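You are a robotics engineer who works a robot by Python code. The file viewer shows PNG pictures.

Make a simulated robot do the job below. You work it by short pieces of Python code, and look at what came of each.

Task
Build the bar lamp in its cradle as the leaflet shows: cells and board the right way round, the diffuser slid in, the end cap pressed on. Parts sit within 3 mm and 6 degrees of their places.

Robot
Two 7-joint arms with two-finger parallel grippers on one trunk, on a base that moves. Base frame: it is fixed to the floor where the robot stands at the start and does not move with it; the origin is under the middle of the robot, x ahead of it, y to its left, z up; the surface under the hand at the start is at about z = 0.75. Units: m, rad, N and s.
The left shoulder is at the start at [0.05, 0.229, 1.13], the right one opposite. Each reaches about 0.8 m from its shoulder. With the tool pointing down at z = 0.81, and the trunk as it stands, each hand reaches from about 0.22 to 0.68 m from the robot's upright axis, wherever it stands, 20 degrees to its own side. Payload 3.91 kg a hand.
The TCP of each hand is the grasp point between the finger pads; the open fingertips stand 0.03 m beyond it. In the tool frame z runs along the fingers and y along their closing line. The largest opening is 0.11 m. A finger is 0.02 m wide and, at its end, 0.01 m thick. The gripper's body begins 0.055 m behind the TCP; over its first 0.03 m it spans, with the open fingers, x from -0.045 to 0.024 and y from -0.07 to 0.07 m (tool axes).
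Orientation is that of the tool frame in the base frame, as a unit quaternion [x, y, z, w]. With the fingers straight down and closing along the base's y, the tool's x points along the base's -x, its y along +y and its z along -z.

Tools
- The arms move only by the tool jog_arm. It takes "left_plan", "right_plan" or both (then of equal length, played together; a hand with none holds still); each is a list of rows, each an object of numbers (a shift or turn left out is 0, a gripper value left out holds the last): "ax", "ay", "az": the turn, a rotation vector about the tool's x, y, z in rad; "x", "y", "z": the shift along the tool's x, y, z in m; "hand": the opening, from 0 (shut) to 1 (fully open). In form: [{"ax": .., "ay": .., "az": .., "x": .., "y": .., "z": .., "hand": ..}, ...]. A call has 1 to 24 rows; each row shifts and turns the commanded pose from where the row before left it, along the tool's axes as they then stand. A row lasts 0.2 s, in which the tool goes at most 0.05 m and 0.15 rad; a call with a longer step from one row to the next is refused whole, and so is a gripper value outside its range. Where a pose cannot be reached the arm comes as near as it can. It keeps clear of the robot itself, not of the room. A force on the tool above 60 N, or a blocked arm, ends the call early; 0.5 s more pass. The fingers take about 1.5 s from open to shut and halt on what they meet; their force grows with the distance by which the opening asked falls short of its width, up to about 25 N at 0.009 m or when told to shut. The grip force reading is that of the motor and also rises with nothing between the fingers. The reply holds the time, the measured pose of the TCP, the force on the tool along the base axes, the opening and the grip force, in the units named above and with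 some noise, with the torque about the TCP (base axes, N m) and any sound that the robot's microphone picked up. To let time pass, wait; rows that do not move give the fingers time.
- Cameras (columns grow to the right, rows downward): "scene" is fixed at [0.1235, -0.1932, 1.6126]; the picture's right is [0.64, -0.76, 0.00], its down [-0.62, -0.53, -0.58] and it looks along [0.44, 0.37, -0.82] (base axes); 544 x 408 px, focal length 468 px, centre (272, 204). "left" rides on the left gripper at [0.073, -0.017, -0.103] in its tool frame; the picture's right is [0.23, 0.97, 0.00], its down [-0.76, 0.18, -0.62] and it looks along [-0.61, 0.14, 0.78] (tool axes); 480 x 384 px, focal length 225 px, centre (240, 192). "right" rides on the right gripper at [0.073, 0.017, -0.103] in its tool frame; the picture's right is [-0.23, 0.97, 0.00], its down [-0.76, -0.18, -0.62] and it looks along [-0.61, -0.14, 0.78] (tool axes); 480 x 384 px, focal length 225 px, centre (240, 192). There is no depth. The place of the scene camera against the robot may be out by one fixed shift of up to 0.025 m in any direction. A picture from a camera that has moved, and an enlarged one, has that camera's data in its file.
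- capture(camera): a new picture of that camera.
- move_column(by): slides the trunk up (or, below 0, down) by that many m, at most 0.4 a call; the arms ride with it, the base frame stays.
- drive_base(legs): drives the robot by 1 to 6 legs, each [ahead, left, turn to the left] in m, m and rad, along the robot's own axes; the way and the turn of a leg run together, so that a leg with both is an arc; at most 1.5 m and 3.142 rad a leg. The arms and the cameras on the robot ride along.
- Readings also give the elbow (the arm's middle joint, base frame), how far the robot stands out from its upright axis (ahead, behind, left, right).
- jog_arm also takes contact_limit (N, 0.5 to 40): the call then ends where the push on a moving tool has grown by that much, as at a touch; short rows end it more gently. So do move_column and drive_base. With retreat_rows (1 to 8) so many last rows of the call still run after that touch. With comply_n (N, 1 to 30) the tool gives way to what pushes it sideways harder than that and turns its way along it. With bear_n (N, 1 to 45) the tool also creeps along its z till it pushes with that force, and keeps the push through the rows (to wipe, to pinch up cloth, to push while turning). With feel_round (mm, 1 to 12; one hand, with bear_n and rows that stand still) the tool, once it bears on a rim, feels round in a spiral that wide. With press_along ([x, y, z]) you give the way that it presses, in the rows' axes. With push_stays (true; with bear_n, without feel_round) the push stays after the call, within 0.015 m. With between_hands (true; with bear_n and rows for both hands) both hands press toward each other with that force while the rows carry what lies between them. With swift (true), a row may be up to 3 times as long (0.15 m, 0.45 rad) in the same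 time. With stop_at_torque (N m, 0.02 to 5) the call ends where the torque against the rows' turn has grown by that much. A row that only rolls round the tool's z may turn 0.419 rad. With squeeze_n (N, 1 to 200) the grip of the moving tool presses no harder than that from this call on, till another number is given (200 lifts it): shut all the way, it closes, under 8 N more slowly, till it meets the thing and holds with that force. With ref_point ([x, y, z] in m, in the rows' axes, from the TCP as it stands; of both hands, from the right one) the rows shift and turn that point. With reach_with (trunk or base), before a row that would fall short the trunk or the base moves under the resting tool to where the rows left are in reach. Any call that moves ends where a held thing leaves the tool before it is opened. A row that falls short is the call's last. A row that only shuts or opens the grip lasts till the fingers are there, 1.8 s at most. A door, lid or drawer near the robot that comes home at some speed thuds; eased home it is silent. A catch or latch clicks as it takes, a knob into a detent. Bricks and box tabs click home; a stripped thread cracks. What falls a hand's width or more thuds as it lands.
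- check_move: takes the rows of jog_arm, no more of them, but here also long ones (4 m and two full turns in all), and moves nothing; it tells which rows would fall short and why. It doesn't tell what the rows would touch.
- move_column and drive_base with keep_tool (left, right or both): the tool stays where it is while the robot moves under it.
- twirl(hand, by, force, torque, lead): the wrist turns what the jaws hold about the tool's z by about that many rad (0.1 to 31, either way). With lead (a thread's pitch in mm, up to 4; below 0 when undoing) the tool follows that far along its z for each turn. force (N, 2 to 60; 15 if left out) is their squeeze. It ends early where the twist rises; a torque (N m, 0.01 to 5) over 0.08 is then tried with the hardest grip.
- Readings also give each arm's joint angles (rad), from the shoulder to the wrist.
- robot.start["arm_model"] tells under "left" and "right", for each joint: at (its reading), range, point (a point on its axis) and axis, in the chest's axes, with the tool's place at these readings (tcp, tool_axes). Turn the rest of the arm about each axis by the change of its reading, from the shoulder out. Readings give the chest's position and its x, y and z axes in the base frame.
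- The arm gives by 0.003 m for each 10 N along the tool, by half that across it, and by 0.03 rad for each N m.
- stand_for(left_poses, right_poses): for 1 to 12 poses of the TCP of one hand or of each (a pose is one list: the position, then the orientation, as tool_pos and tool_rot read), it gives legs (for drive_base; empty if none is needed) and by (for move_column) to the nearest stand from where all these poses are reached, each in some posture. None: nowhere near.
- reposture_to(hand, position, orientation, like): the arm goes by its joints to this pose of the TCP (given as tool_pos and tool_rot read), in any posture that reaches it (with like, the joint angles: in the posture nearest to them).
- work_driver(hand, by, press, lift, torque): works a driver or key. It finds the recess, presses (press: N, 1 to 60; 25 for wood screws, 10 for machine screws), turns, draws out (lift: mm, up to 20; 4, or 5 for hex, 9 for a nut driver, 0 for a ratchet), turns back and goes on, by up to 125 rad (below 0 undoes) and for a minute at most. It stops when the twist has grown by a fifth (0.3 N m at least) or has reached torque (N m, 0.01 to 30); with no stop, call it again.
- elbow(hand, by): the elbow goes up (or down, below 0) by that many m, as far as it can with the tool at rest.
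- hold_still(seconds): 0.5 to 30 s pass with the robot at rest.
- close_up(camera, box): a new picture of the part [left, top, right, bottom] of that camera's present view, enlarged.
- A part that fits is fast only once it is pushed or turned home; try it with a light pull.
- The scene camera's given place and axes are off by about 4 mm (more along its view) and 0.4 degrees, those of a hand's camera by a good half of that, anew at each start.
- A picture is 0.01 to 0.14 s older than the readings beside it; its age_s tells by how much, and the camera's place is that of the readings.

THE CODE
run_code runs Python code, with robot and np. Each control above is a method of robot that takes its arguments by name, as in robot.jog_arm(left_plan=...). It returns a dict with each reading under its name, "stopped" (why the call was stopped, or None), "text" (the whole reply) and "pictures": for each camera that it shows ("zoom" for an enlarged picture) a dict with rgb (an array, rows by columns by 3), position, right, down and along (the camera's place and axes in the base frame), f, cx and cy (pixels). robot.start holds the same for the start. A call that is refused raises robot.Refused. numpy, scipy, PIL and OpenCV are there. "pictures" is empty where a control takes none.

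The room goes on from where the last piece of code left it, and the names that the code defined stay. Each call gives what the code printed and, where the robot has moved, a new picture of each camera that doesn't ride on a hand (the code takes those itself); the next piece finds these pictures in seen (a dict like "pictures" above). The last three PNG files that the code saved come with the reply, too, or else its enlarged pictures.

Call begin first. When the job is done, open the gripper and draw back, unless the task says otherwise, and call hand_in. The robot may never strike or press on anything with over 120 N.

Request:
begin()

```text
The code runs in /workdir/runs/start0.
time_s: 0.0
left_tool_pos: [0.4646, 0.3146, 1.0742]
left_tool_rot: [0.0, 1.0, 0.0, 0.0]
left_wrist_force: [-0.1, 0.3, 1.0]
left_wrist_torque: [-0.02, 0.04, 0.01]
left_finger_gap: 0.1099
left_gripper_force: 0.1
left_joint angles: [1.702, 0.988, -1.319, 1.648, -1.466, 1.923, -2.454]
left_elbow: [0.2359, 0.4763, 1.1578]
right_tool_pos: [0.3972, -0.1247, 1.0192]
right_tool_rot: [0.0, 1.0, 0.0, 0.0]
right_wrist_force: [0.3, 0.0, 0.7]
right_wrist_torque: [-0.02, 0.0, 0.02]
right_finger_gap: 0.11
right_gripper_force: 0.0
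right_joint angles: [1.562, 0.653, -1.295, 1.969, -1.471, 1.822, -1.813]
right_elbow: [0.3094, -0.4024, 1.1338]
trunk travel left (down, up): [-0.35, 0.153]
robot x, y, heading: [0.0019, -0.0032, -0.002]
stands out: [0.512, 0.295, 0.544, 0.467]
chest position: [0.0, 0.0002, 1.1309]
chest axes: [[1.0, 0.0, 0.0], [0.0, 1.0, 0.0], [0.0, 0.0, 1.0]]
at 0 s; pictures: scene
```

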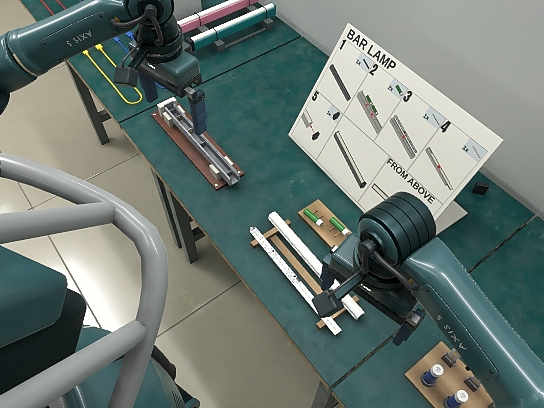

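```python
from PIL import Image
def save(p,name):
    Image.fromarray(np.asarray(p['rgb']).astype(np.uint8)).save(name)
r=robot.close_up(camera='scene',box=[280,15,510,235]); save(r['pictures']['zoom'],'a.png')
print(r['text'])
r=robot.capture(camera='left'); save(r['pictures']['left'],'b.png'); print(r['text'])
r=robot.capture(camera='right'); save(r['pictures']['right'],'c.png'); print(r['text'])
print(robot.start.keys()); print(robot.start['arm_model'])
```

```text
1.85 times; it has an f, cx and cy of its own
taken
taken
dict_keys(['stopped', 'text', 'time_s', 'left_tool_pos', 'left_tool_rot', 'left_wrist_force', 'left_wrist_torque', 'left_finger_gap', 'left_gripper_force', 'left_joint angles', 'left_elbow', 'right_tool_pos', 'right_tool_rot', 'right_wrist_force', 'right_wrist_torque', 'right_finger_gap', 'right_gripper_force', 'right_joint angles', 'right_elbow', 'trunk travel left (down, up)', 'robot x, y, heading', 'stands out', 'chest position', 'chest axes', 'pictures', 'arm_model'])
{'left': {'at': [1.70152, 0.98803, -1.32034, 1.64707, -1.4659, 1.92265, -2.45376], 'range': [[-1.15192, 2.96706], [-0.40143, 2.56563], [-2.56563, 2.56563], [0.03491, 2.51327], [-2.86234, 2.86234], [-2.00713, 2.00713], [-3.00197, 3.00197]], 'point': [[0.05, 0.1646, 0.0], [0.05, 0.229, 0.0], [0.1007, 0.3067, 0.0067], [0.2345, 0.4772, 0.0293], [0.3163, 0.4359, 0.0643], [0.4644, 0.3145, 0.1346], [0.4644, 0.3145, 0.0796]], 'axis': [[0.0, -1.0, 0.0], [-0.1303, 0.0, 0.9915], [-0.5456, -0.835, -0.0717], [0.3315, -0.1364, -0.9336], [-0.7259, 0.5952, -0.3447], [0.634, 0.7733, 0.0], [-0.0001, 0.0, 1.0]], 'slides': [False, False, False, False, False, False, False], 'tcp': [0.4644, 0.3145, -0.0554], 'tool_axes': [[-1.0, -0.0011, -0.0001], [-0.0011, 1.0, 0.0], [0.0001, 0.0, -1.0]]}, 'right': {'at':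 [1.5612, 0.65206, -1.29503, 1.96803, -1.47131, 1.8223, -1.81392], 'range': [[-1.15192, 2.96706], [-0.40143, 2.56563], [-2.56563, 2.56563], [0.03491, 2.51327], [-2.86234, 2.86234], [-2.00713, 2.00713], [-3.00197, 3.00197]], 'point': [[0.05, -0.1646, 0.0], [0.05, -0.229, 0.0], [0.1239, -0.2854, -0.0007], [0.3081, -0.4018, 0.003], [0.3497, -0.3169, 0.0288], [0.3973, -0.1251, 0.0796], [0.3973, -0.1251, 0.0246]], 'axis': [[0.0, -1.0, 0.0], [-0.0095, 0.0, -1.0], [0.7948, -0.6068, -0.0076], [-0.1561, -0.2165, 0.9637], [0.2333, 0.94, 0.2489], [-0.9705, 0.2409, 0.0], [0.0, 0.0001, -1.0]], 'slides': [False, False, False, False, False, False, False], 'tcp': [0.3973, -0.1251, -0.1104], 'tool_axes': [[-1.0, 0.0002, 0.0], [0.0002, 1.0, 0.0001], [0.0, 0.0001, -1.0]]}}
at 0 s; pictures: a.png, b.png, c.png
```

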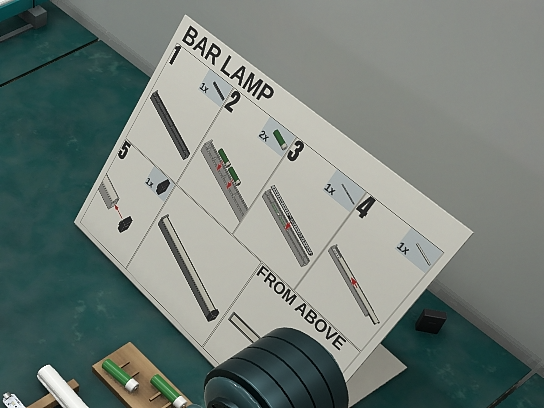

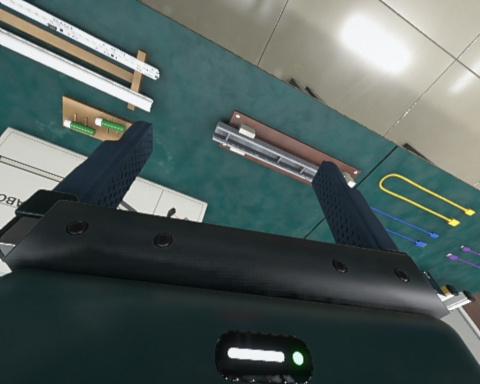

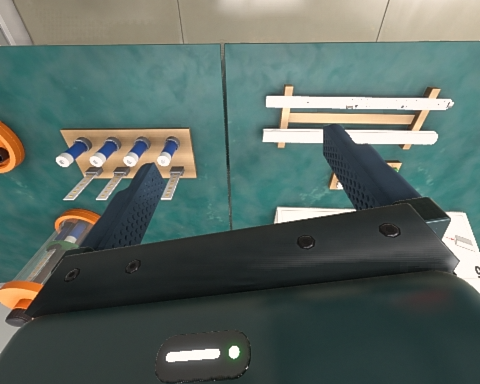

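```python
def zoom(cam,box,name):
    r=robot.close_up(camera=cam,box=box); p=r['pictures']['zoom']; save(p,name); return p
zoom('scene',[325,30,405,140],'a.png')
zoom('scene',[385,85,485,205],'b.png')
zoom('scene',[140,90,260,200],'c.png')
```

```text
at 0 s; pictures: a.png, b.png, c.png
```

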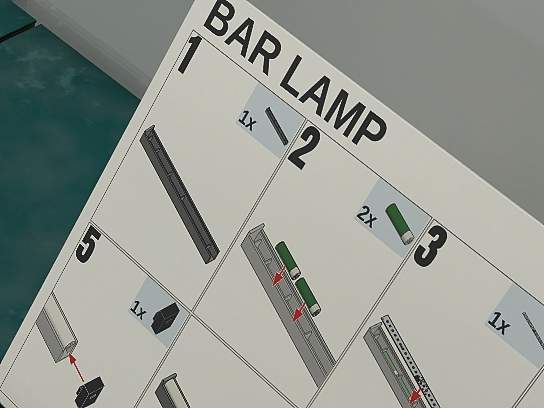

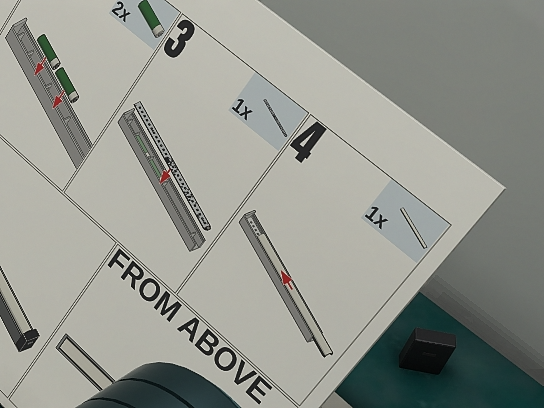

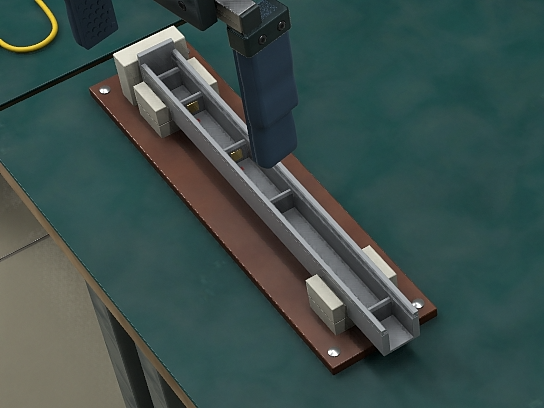

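```python
from scipy.spatial.transform import Rotation as Rot
import cv2, time
np.set_printoptions(precision=4,suppress=True,linewidth=150)
S={'last':robot.start}
def ray(p,u,v):
    d=np.array(p['along'])+np.array(p['right'])*(u-p['cx'])/p['f']+np.array(p['down'])*(v-p['cy'])/p['f']
    return np.array(p['position'],float),d/np.linalg.norm(d)
def onz(p,u,v,z):
    o,d=ray(p,u,v); return o+d*(z-o[2])/d[2]
def proj(p,P):
    d=np.array(P)-np.array(p['position']); z=d@np.array(p['along'])
    return np.array([p['cx']+p['f']*(d@np.array(p['right']))/z, p['cy']+p['f']*(d@np.array(p['down']))/z])
def tri(obs):
    A=np.zeros((3,3));b=np.zeros(3)
    for p,u,v in obs:
        o,d=ray(p,u,v);M=np.eye(3)-np.outer(d,d);A+=M;b+=M@o
    X=np.linalg.solve(A,b)
    return X,[float(np.linalg.norm(proj(p,X)-[u,v])) for p,u,v in obs]
sc=robot.start['pictures']['scene']
print({k:v for k,v in sc.items() if k!='rgb'})
for n,(u,v,z) in dict(cap=(480,189,.76),hopen=(232,182,.78),hclosed=(171,103,.78),leafL=(290,136,.75),leafR=(467,213,.75),cell1=(313,217,.765),cell2=(340,226,.765),b0=(252,230,.77),b1=(337,330,.77),d0=(272,215,.77),d1=(358,313,.77),edge1=(130,125,.75),edge2=(331,388,.75),wall=(540,215,.75),wall2=(330,55,.75)).items():
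    print(n,onz(sc,u,v,z))
```

```text
{'position': array([ 0.1235, -0.1932,  1.6126]), 'right': array([ 0.6445, -0.7646,  0.    ]), 'down': array([-0.6242, -0.5261, -0.5775]), 'along': array([ 0.4416,  0.3722, -0.8164]), 'f': 467.9, 'cx': 272.0, 'cy': 204.0, 'age_s': 0.127}
cap [ 0.9229 -0.1407  0.76  ]
hopen [0.5622 0.2945 0.78  ]
hclosed [0.6497 0.5901 0.78  ]
leafL [0.7796 0.3005 0.75  ]
leafR [ 0.8513 -0.1479  0.75  ]
cell1 [0.613  0.1027 0.765 ]
cell2 [0.6318 0.0443 0.765 ]
b0 [0.5002 0.1798 0.77  ]
b1 [ 0.4382 -0.0854  0.77  ]
d0 [0.5569 0.1721 0.77  ]
d1 [ 0.4909 -0.0965  0.77  ]
edge1 [0.5451 0.6384 0.75  ]
edge2 [ 0.3528 -0.1362  0.75  ]
wall [ 0.9509 -0.2744  0.75  ]
wall2 [1.1058 0.4136 0.75  ]
at 0 s; pictures: none, as the robot has not moved
```

```python
def upd(r):
    if 'left_tool_pos' in r: S['last']=r
    return r
def pose(h):
    r=S['last']; return np.array(r[h+'_tool_pos'],float), Rot.from_quat(r[h+'_tool_rot'])
def rows_between(p0,R0,p1,R1,step=0.04,astep=0.12,hand=None,n=None):
    dp=np.array(p1)-p0; rv=(R0.inv()*R1).as_rotvec()
    if n is None: n=max(1,int(np.ceil(max(np.linalg.norm(dp)/step,np.linalg.norm(rv)/astep))))
    rows=[];R=R0
    for i in range(n):
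        d=R.inv().apply(dp/n); a=rv/n
        row=dict(x=float(d[0]),y=float(d[1]),z=float(d[2]),ax=float(a[0]),ay=float(a[1]),az=float(a[2]))
        if hand is not None: row['hand']=hand
        rows.append(row); R=R*Rot.from_rotvec(a)
    return rows
def brief(r,h):
    print(h,'t=%.1f'%r['time_s'],'pos',np.array(r[h+'_tool_pos']),'F',r[h+'_wrist_force'],'T',r[h+'_wrist_torque'],'gap',r[h+'_finger_gap'],'gf',r[h+'_gripper_force'],'stop:',r['stopped'])
    for l in r['text'].split('\n'):
        if not any(l.startswith(k) for k in ('time_s','left_','right_','trunk travel','robot x','stands out','chest ')): print('   |',l)
def jog(h,rows,quiet=False,**kw):
    r=upd(robot.jog_arm(**{h+'_plan':rows},**kw))
    if not quiet: brief(r,h)
    return r
def goto(h,p=None,R=None,step=0.04,astep=0.12,hand=None,quiet=False,**kw):
    p0,R0=pose(h)
    p=p0 if p is None else np.array(p,float); R=R0 if R is None else R
    rows=rows_between(p0,R0,p,R,step,astep,hand)
    for i in range(0,len(rows),24):
        r=jog(h,rows[i:i+24],quiet=True,**kw)
        if r['stopped']: break
    if not quiet:
        brief(r,h); p1,R1=pose(h); print('   err mm',(p1-p)*1000,'deg',np.degrees((R1*R.inv()).as_rotvec()))
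    return r
def chk(h,p,R):
    p0,R0=pose(h); rows=rows_between(p0,R0,p,R,n=8)
    r=robot.check_move(**{h+'_plan':rows}); print(r['text']); return r
DOWN=Rot.from_quat([0,1,0,0])
def Rz(deg): return Rot.from_euler('z',deg,degrees=True)
def Ry(deg): return Rot.from_euler('y',deg,degrees=True)
def Rx(deg): return Rot.from_euler('x',deg,degrees=True)
def cap(cam,name=None):
    p=robot.capture(camera=cam)['pictures'][cam]
    if name: save(p,name)
    return p
r=goto('right',[0.36,-0.36,1.06],DOWN)
print(r['text'])
zoom('scene',[280,80,470,240],'a.png')
zoom('scene',[235,190,385,340],'b.png')
```

```text
right t=1.9 pos [ 0.3597 -0.3607  1.0607] F [-0.8, 0.3, 0.2] T [-0.03, 0.0, 0.01] gap 0.11 gf 0.1 stop: None
   | right joints allow a turn about the tool's z of: [5.411, -0.524]
   err mm [-0.3 -0.7  0.7] deg [0.1146 0.     0.    ]
time_s: 1.9
left_tool_pos: [0.4647, 0.3146, 1.0742]
left_tool_rot: [0.0, 1.0, 0.0, 0.0]
left_wrist_force: [0.0, 0.4, 0.2]
left_wrist_torque: [0.0, -0.01, 0.01]
left_finger_gap: 0.1099
left_gripper_force: 0.0
left_joint angles: [1.698, 0.99, -1.321, 1.649, -1.468, 1.918, -2.454]
left_elbow: [0.2346, 0.4746, 1.1598]
right_tool_pos: [0.3597, -0.3607, 1.0607]
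right_tool_rot: [0.0, 1.0, 0.001, 0.0]
right_wrist_force: [-0.8, 0.3, 0.2]
right_wrist_torque: [-0.03, 0.0, 0.01]
right_finger_gap: 0.11
right_gripper_force: 0.1
right_joint angles: [1.618, 1.356, -1.211, 2.028, -1.374, 1.925, -2.433]
right_elbow: [0.1315, -0.5293, 1.1417]
right joints allow a turn about the tool's z of: [5.411, -0.524]
trunk travel left (down, up): [-0.35, 0.153]
robot x, y, heading: [0.0019, -0.0032, -0.002]
stands out: [0.512, 0.295, 0.544, 0.593]
chest position: [0.0, 0.001, 1.1318]
chest axes: [[1.0, 0.0001, -0.0001], [-0.0001, 1.0, -0.0001], [0.0001, 0.0001, 1.0]]
at 2 s; pictures: scene, a.png, b.png
```

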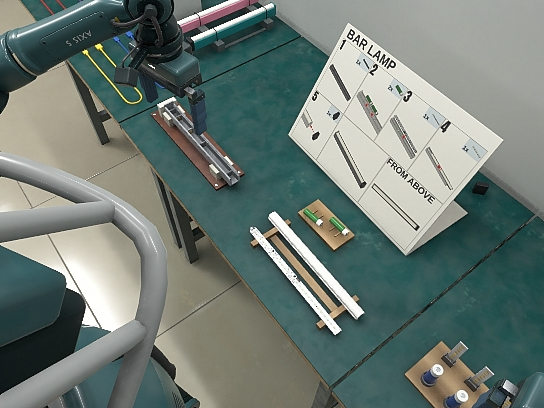

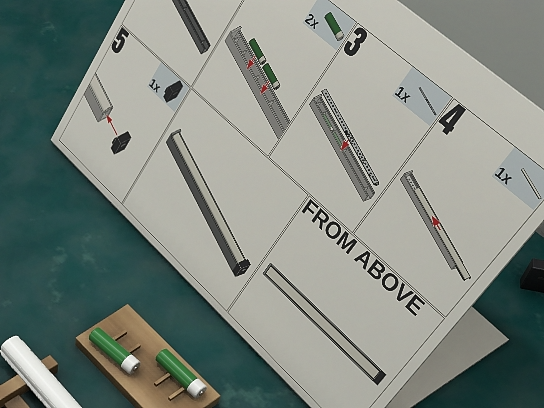

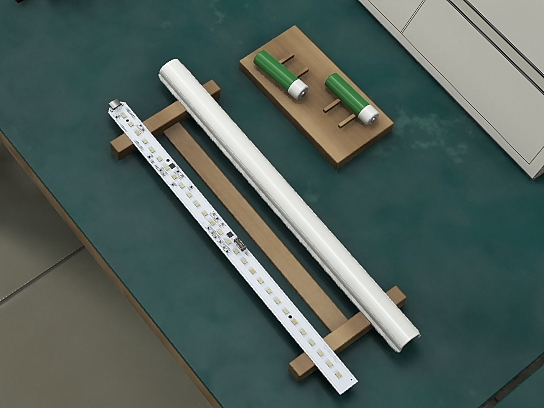

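```python
def zoom2(cam,box,name,k=2):
    r=robot.close_up(camera=cam,box=box); p=r['pictures']['zoom']
    im=Image.fromarray(np.asarray(p['rgb']).astype(np.uint8)); im=im.resize((im.width*k,im.height*k),Image.LANCZOS); im.save(name); return p
zoom2('scene',[335,75,425,143],'a.png')
zoom2('scene',[362,102,452,170],'b.png')
zoom2('scene',[398,130,488,198],'c.png')
```

```text
at 2 s; pictures: a.png, b.png, c.png
```

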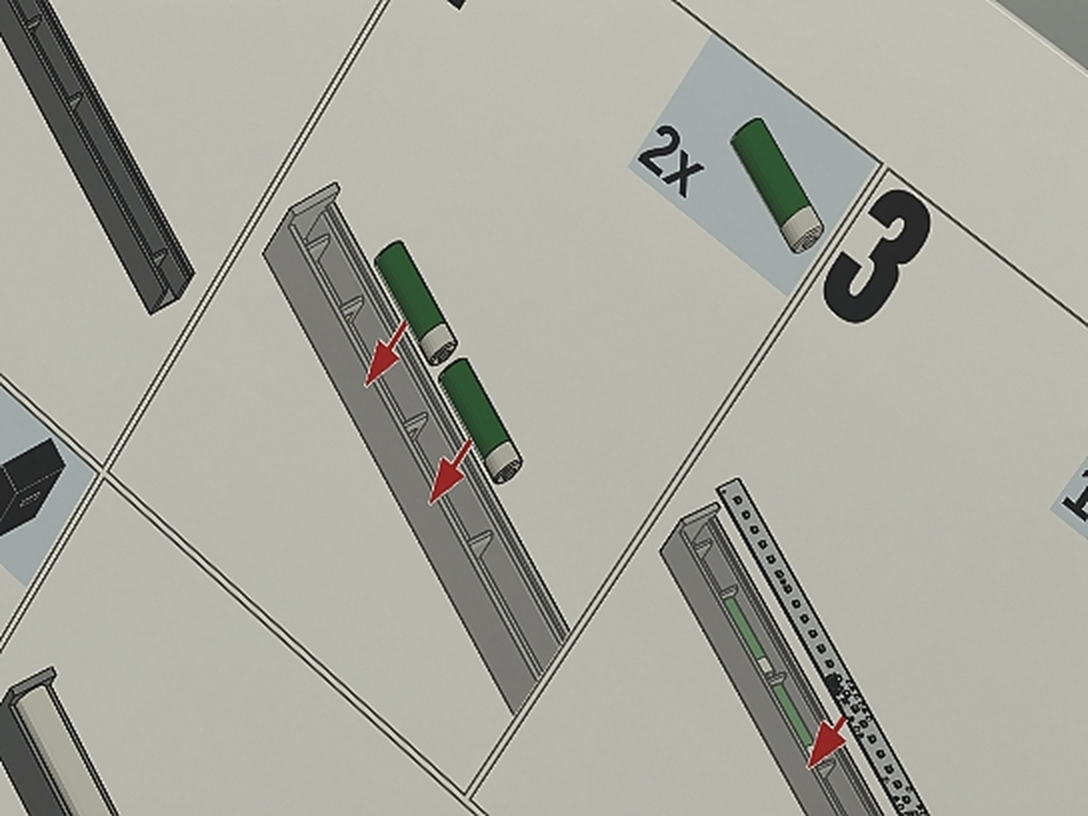

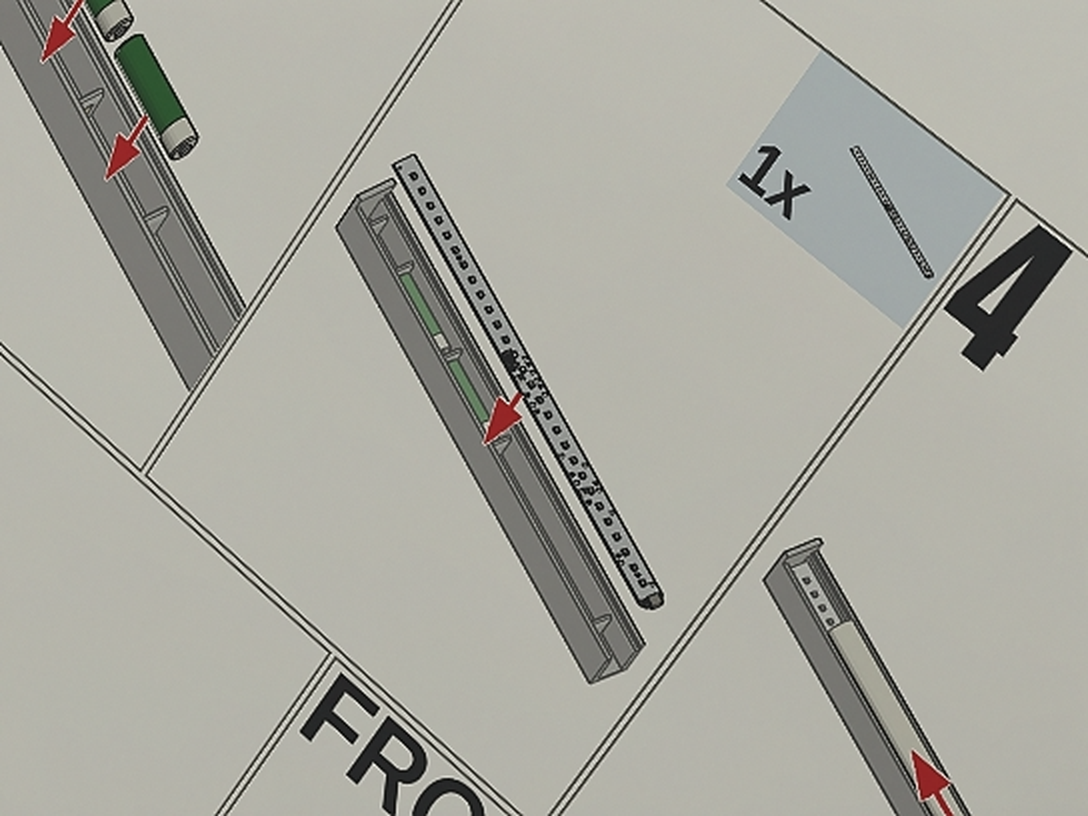

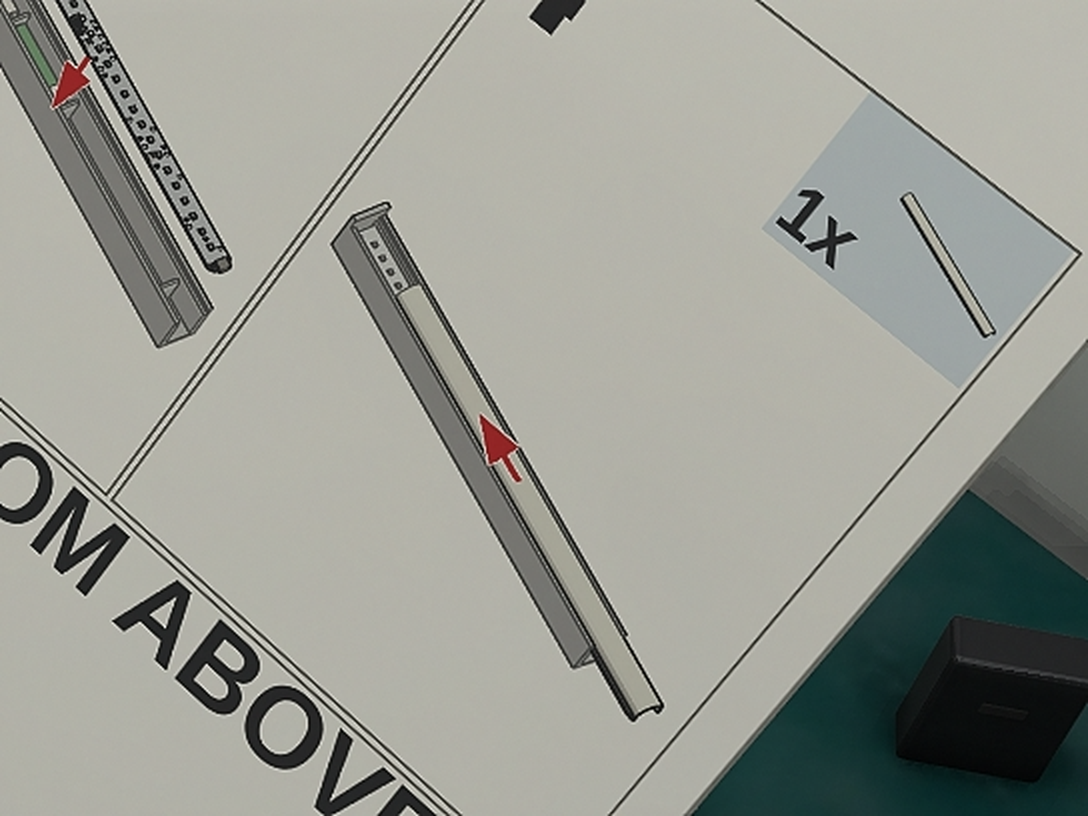

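```python
zoom2('scene',[280,88,370,156],'a.png')
zoom2('scene',[335,160,425,228],'b.png')
zoom2('scene',[440,155,530,223],'c.png')
```

```text
at 2 s; pictures: a.png, b.png, c.png
```

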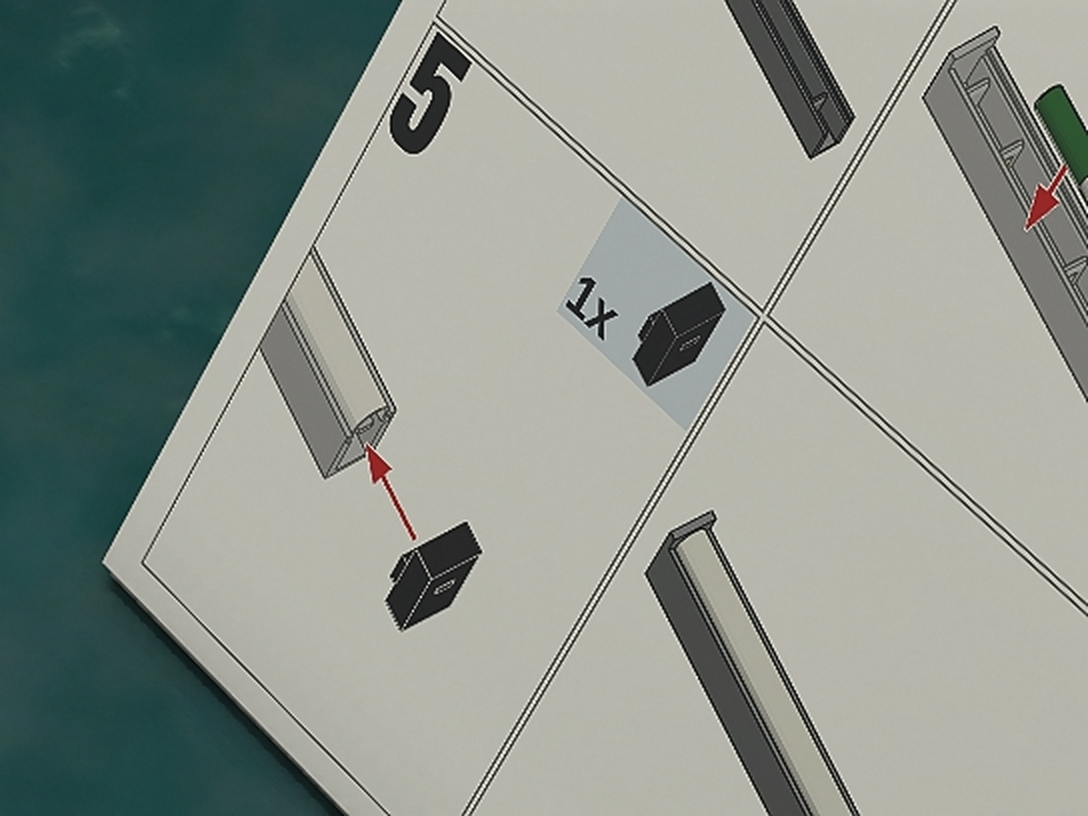

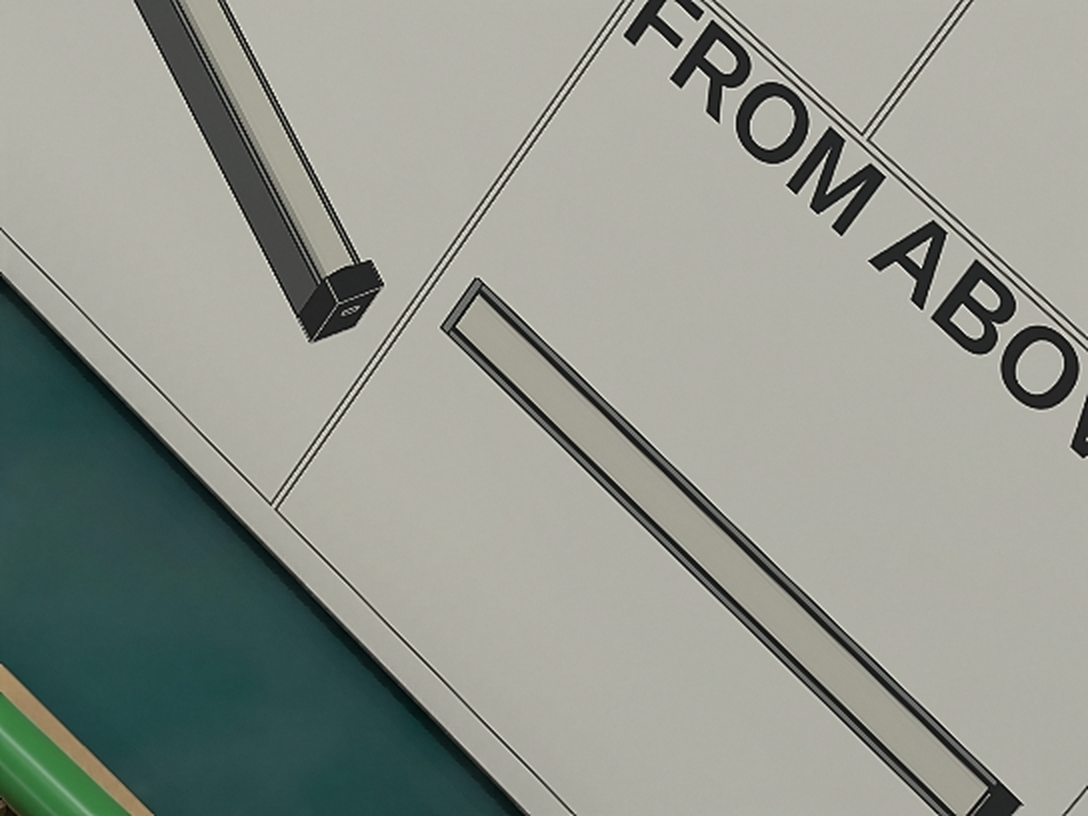

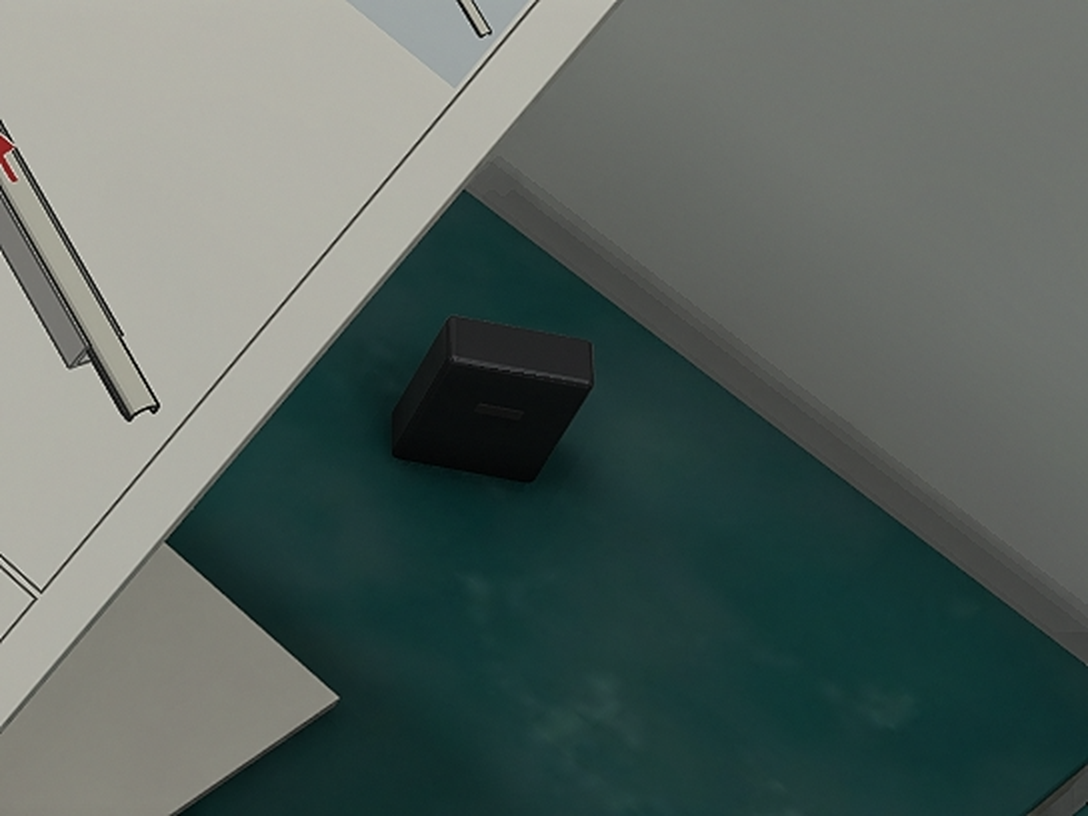

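```python
sc0=seen['scene']
for n,(u,v,z) in dict(leg1=(192,263,0),leg2=(104,144,0),leafTR=(503,139,1.0),leafBR=(406,255,.75),leafBL=(289,135,.75)).items():
    print(n,onz(sc0,u,v,z))
r=upd(robot.drive_base(legs=[[0,0,-0.244],[-0.0,0.33,0]])); print(r['text'])
```

```text
leg1 [0.5818 0.5986 0.    ]
leg2 [0.754  1.3582 0.    ]
leafTR [ 0.8279 -0.1368  1.    ]
leafBR [ 0.671  -0.0991  0.75  ]
leafBL [0.7806 0.3046 0.75  ]
time_s: 6.2
left_tool_pos: [0.6052, 0.5096, 1.0748]
left_tool_rot: [0.121, 0.993, 0.0, 0.0]
left_wrist_force: [0.1, -0.1, 0.1]
left_wrist_torque: [0.02, 0.02, 0.02]
left_finger_gap: 0.1099
left_gripper_force: 0.1
left_joint angles: [1.698, 0.99, -1.321, 1.649, -1.468, 1.918, -2.454]
left_elbow: [0.4233, 0.7256, 1.1598]
right_tool_pos: [0.3398, -0.1191, 1.0596]
right_tool_rot: [0.121, 0.993, -0.001, 0.0]
right_wrist_force: [0.0, 0.0, -0.3]
right_wrist_torque: [0.02, -0.02, 0.01]
right_finger_gap: 0.11
right_gripper_force: 0.1
right_joint angles: [1.618, 1.354, -1.213, 2.028, -1.375, 1.927, -2.431]
right_elbow: [0.0829, -0.2274, 1.1406]
trunk travel left (down, up): [-0.352, 0.151]
robot x, y, heading: [0.0773, 0.3191, -0.244]
stands out: [0.512, 0.295, 0.544, 0.593]
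chest position: [0.0797, 0.3161, 1.1326]
chest axes: [[0.9705, -0.2412, 0.0], [0.2412, 0.9705, 0.0006], [-0.0002, -0.0006, 1.0]]
at 6 s; pictures: scene
```

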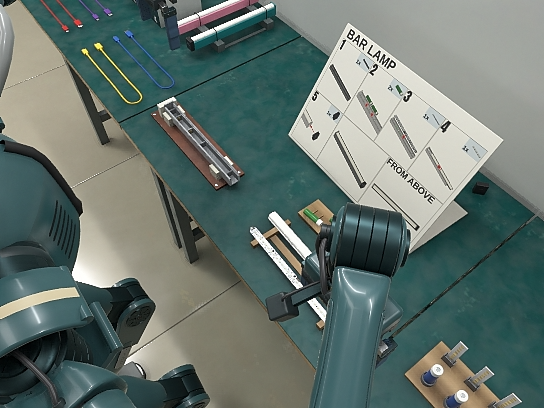

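```python
T=Rz(-14)
def W(u,v,z): return T.apply([u,v,z])
def UV(p): return T.inv().apply(p)
def ori(psi,tilt=0,roll=0): return Rz(-14+psi)*Ry(-tilt)*Rx(roll)*DOWN   # tilt>0: fingers point forward (away from camera side)
zoom2('scene',[140,90,260,200],'a.png')
r=goto('left',W(0.475,0.55,0.93),ori(90))
L=[]
L.append(cap('left','b.png'))
print({k:v for k,v in L[-1].items() if k!='rgb'})
```

```text
left t=9.5 pos [0.5953 0.4198 0.931 ] F [0.1, 0.1, -0.2] T [0.0, 0.03, -0.01] gap 0.1099 gf 0.1 stop: None
   | left joints allow a turn about the tool's z of: [2.269, -3.665]
   err mm [1.3525 1.0503 1.    ] deg [0.2511 0.0508 0.1922]
{'position': array([0.5931, 0.3449, 1.0332]), 'right': array([-0.9999,  0.0124, -0.0008]), 'down': array([0.0092, 0.7798, 0.626 ]), 'along': array([ 0.0083,  0.626 , -0.7798]), 'f': 225.4, 'cx': 240.0, 'cy': 192.0, 'age_s': 0.023}
at 9 s; pictures: scene, a.png, b.png
```

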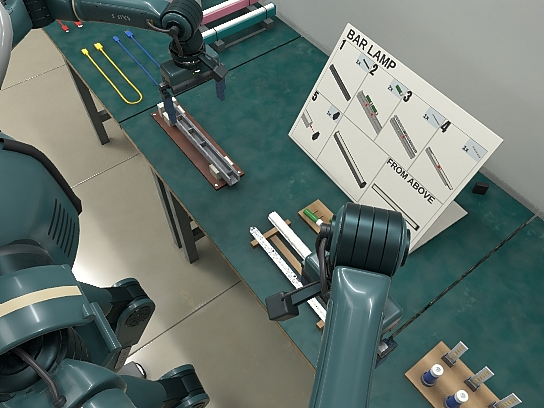

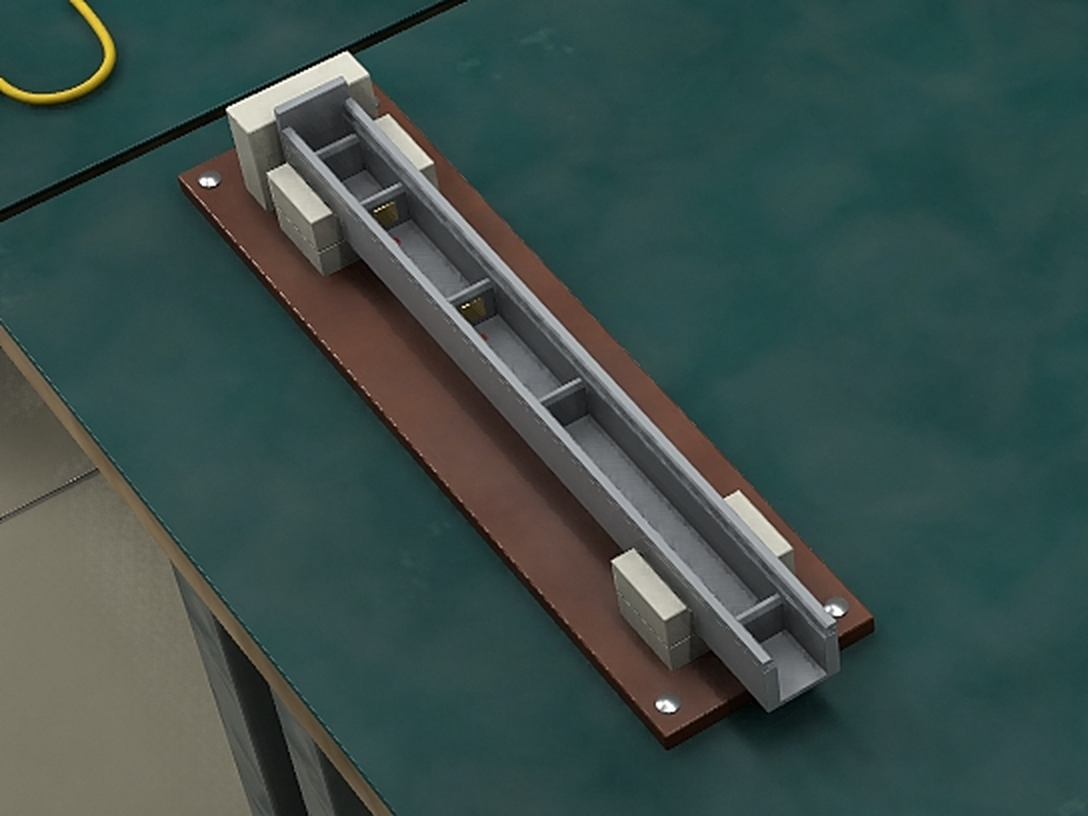

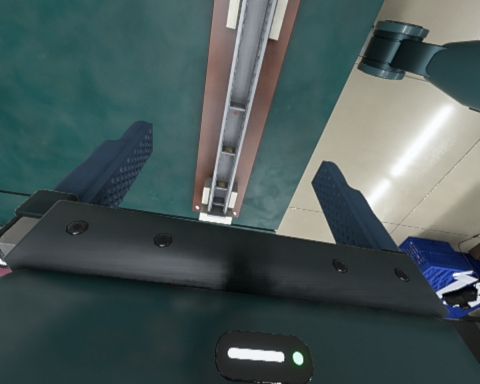

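```python
z1=zoom2('left',[180,90,280,170],'a.png')
z2=zoom2('left',[170,150,270,230],'b.png')
z3=zoom2('left',[185,0,305,96],'c.png')
print({k:v for k,v in z1.items() if k!='rgb'}, z1['rgb'].shape)
```

```text
{'position': array([0.5931, 0.3449, 1.0332]), 'right': array([-0.9999,  0.0124, -0.0008]), 'down': array([0.0092, 0.7798, 0.626 ]), 'along': array([ 0.0083,  0.626 , -0.7798]), 'f': 1081.7, 'cx': 288.0, 'cy': 489.6, 'age_s': 0.023} (384, 480, 3)
at 9 s; pictures: a.png, b.png, c.png
```

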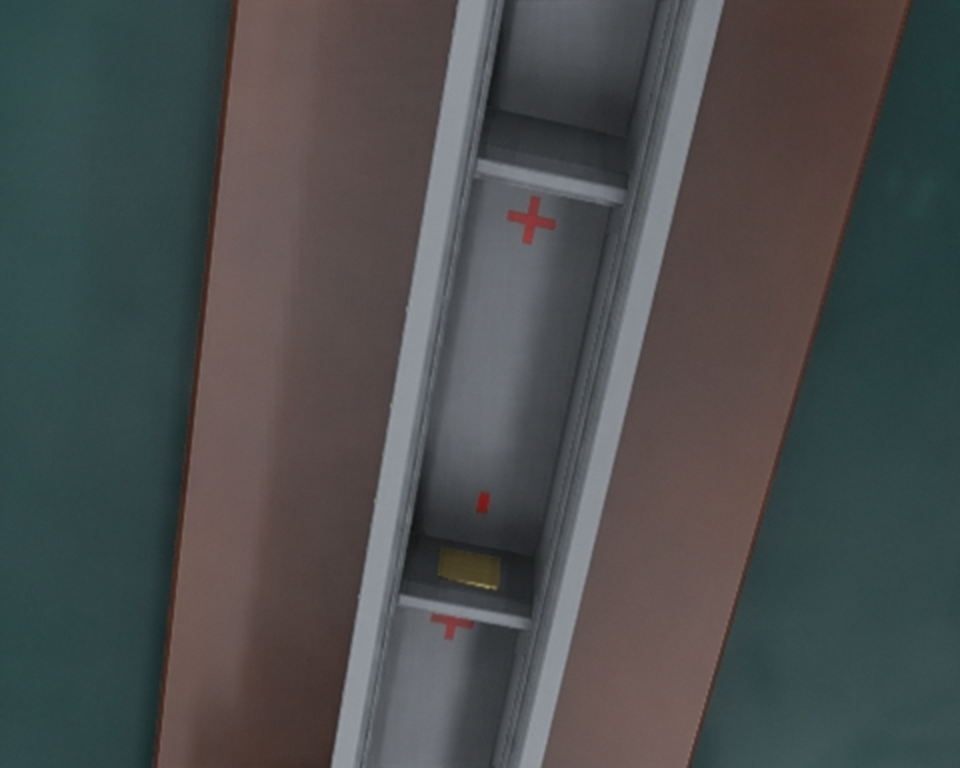

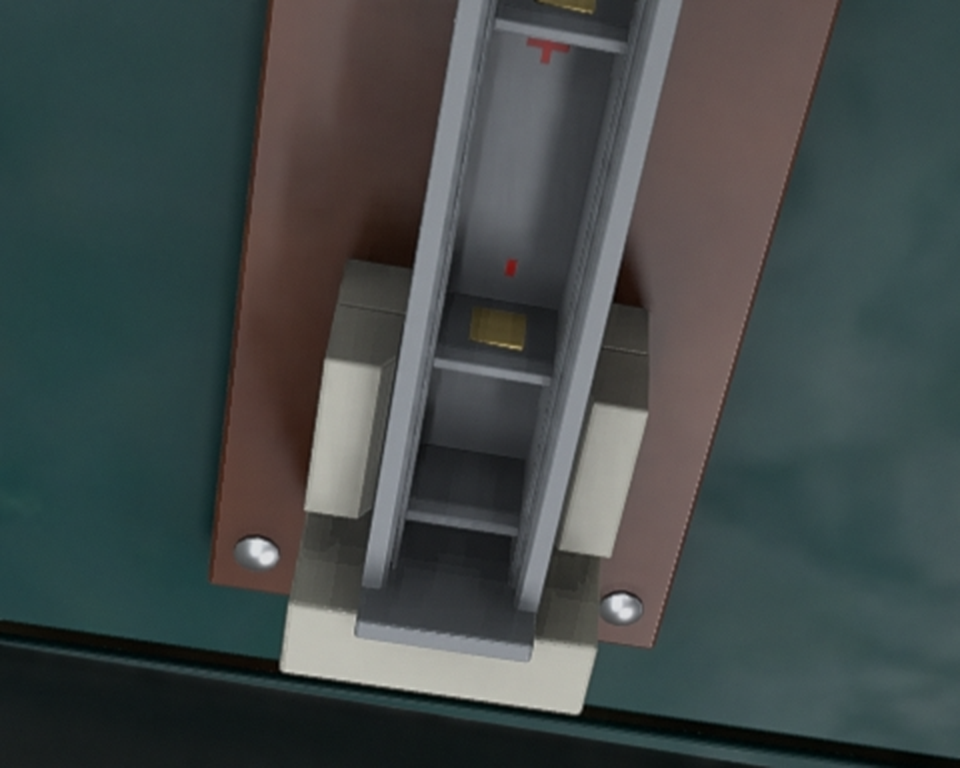

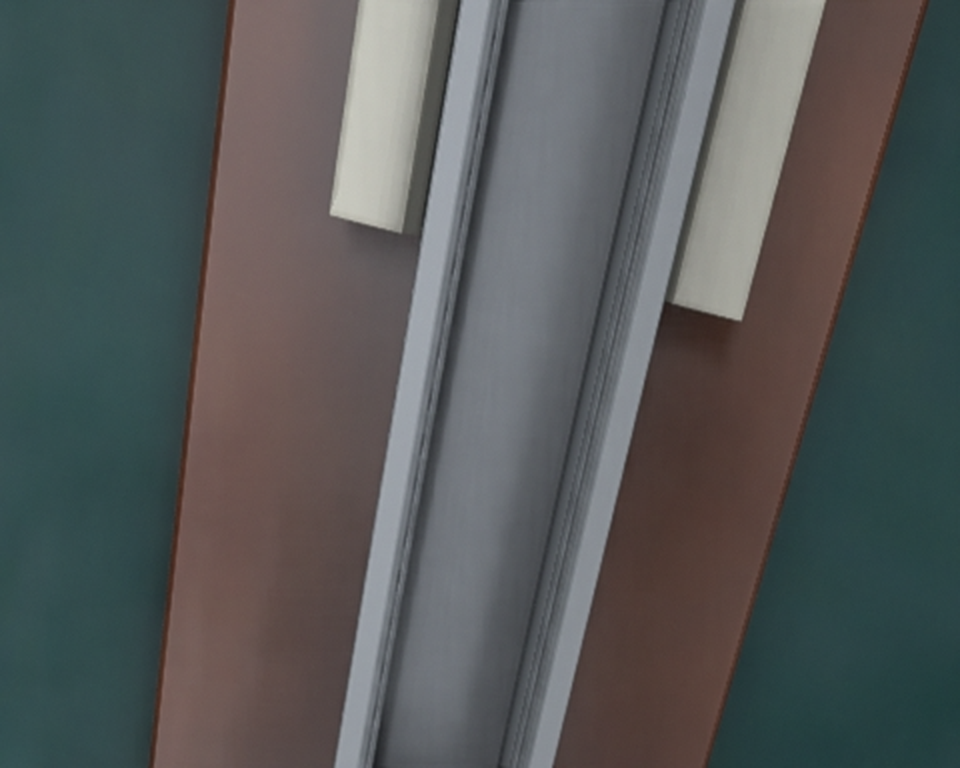

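```python
for i in range(3):
    r=robot.capture(camera='left'); p=r['pictures']['left']; print(p['position'],p['right'],p['along'], list(r.keys()))
r=goto('left',W(0.475,0.44,0.88),ori(90))
p=cap('left','a.png')
print(proj(p,W(0.474,0.422,0.78)))
def zoomat(cam,P,name=None,w=80,k=2,p=None):
    p=p or cap(cam); c=proj(p,P); H,Wd=p['rgb'].shape[:2]; h=w*H/Wd
    l=int(round(min(max(c[0]-w/2,0),Wd-w))); t=int(round(min(max(c[1]-h/2,0),H-h)))
    z=robot.close_up(camera=cam,box=[l,t,l+w,t+h])['pictures']['zoom']
    if name:
        im=Image.fromarray(np.asarray(z['rgb']).astype(np.uint8)); im.resize((im.width*k,im.height*k),Image.LANCZOS).save(name)
    return z
z=zoomat('left',W(0.474,0.422,0.78),'b.png')
```

```text
[0.5931 0.3449 1.0332] [-0.9999  0.0124 -0.0008] [ 0.0083  0.626  -0.7798] ['stopped', 'text', 'taken', 'pictures']
[0.5931 0.3449 1.0332] [-0.9999  0.0124 -0.0008] [ 0.0083  0.626  -0.7798] ['stopped', 'text', 'taken', 'pictures']
[0.5931 0.3449 1.0332] [-0.9999  0.0124 -0.0008] [ 0.0083  0.626  -0.7798] ['stopped', 'text', 'taken', 'pictures']
left t=10.7 pos [0.5652 0.3108 0.8797] F [0.7, -0.2, -0.2] T [-0.03, 0.02, 0.01] gap 0.1099 gf 0.2 stop: None
   | left joints allow a turn about the tool's z of: [2.443, -3.491]
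   err mm [-2.1361 -1.2172 -0.3   ] deg [ 0.0706 -0.0904  0.1019]
[242.7804  98.6746]
at 11 s; pictures: scene, a.png, b.png
```

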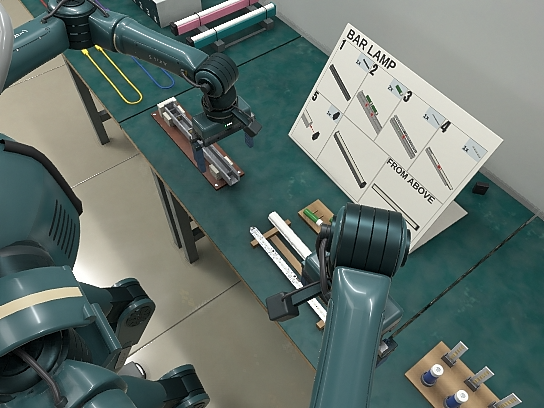

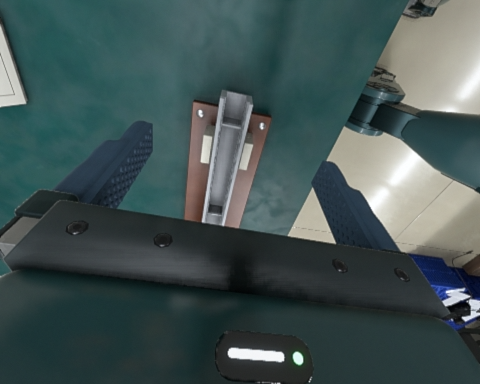

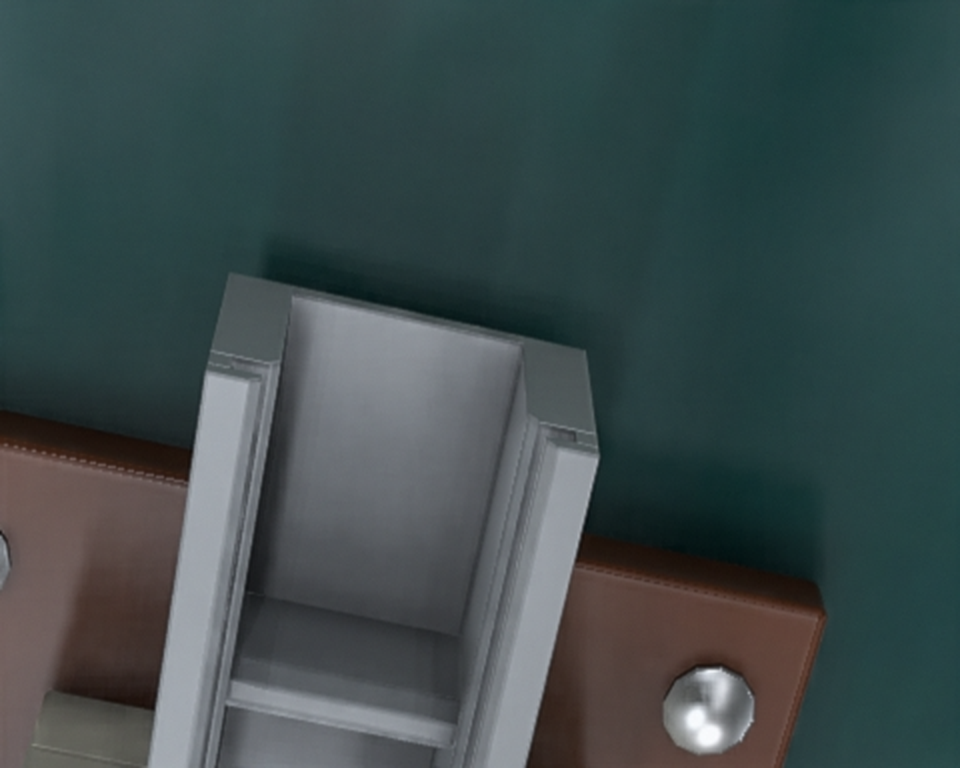

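```python
r=upd(robot.hold_still(seconds=0.5)); brief(r,'left')
r=goto('left',W(0.475,0.40,0.83),ori(90,35))
r=upd(robot.hold_still(seconds=0.5)); brief(r,'left')
p=cap('left','a.png')
zA=zoomat('left',W(0.477,0.42,0.785),'b.png')
```

```text
left t=11.2 pos [0.5652 0.311  0.8801] F [-0.3, -0.5, 0.4] T [0.01, -0.02, -0.03] gap 0.1099 gf 0.0 stop: None
left t=12.8 pos [0.558  0.2739 0.8289] F [-0.5, -0.4, 1.0] T [0.01, -0.04, 0.03] gap 0.1099 gf 0.1 stop: None
   | left joints allow a turn about the tool's z of: [2.618, -3.316]
   err mm [ 0.3408  0.6946 -1.1   ] deg [-0.2536 -0.0449 -0.083 ]
left t=13.3 pos [0.5582 0.2738 0.829 ] F [-0.5, -0.3, 0.2] T [-0.02, 0.0, 0.01] gap 0.1099 gf 0.0 stop: None
at 13 s; pictures: scene, a.png, b.png
```

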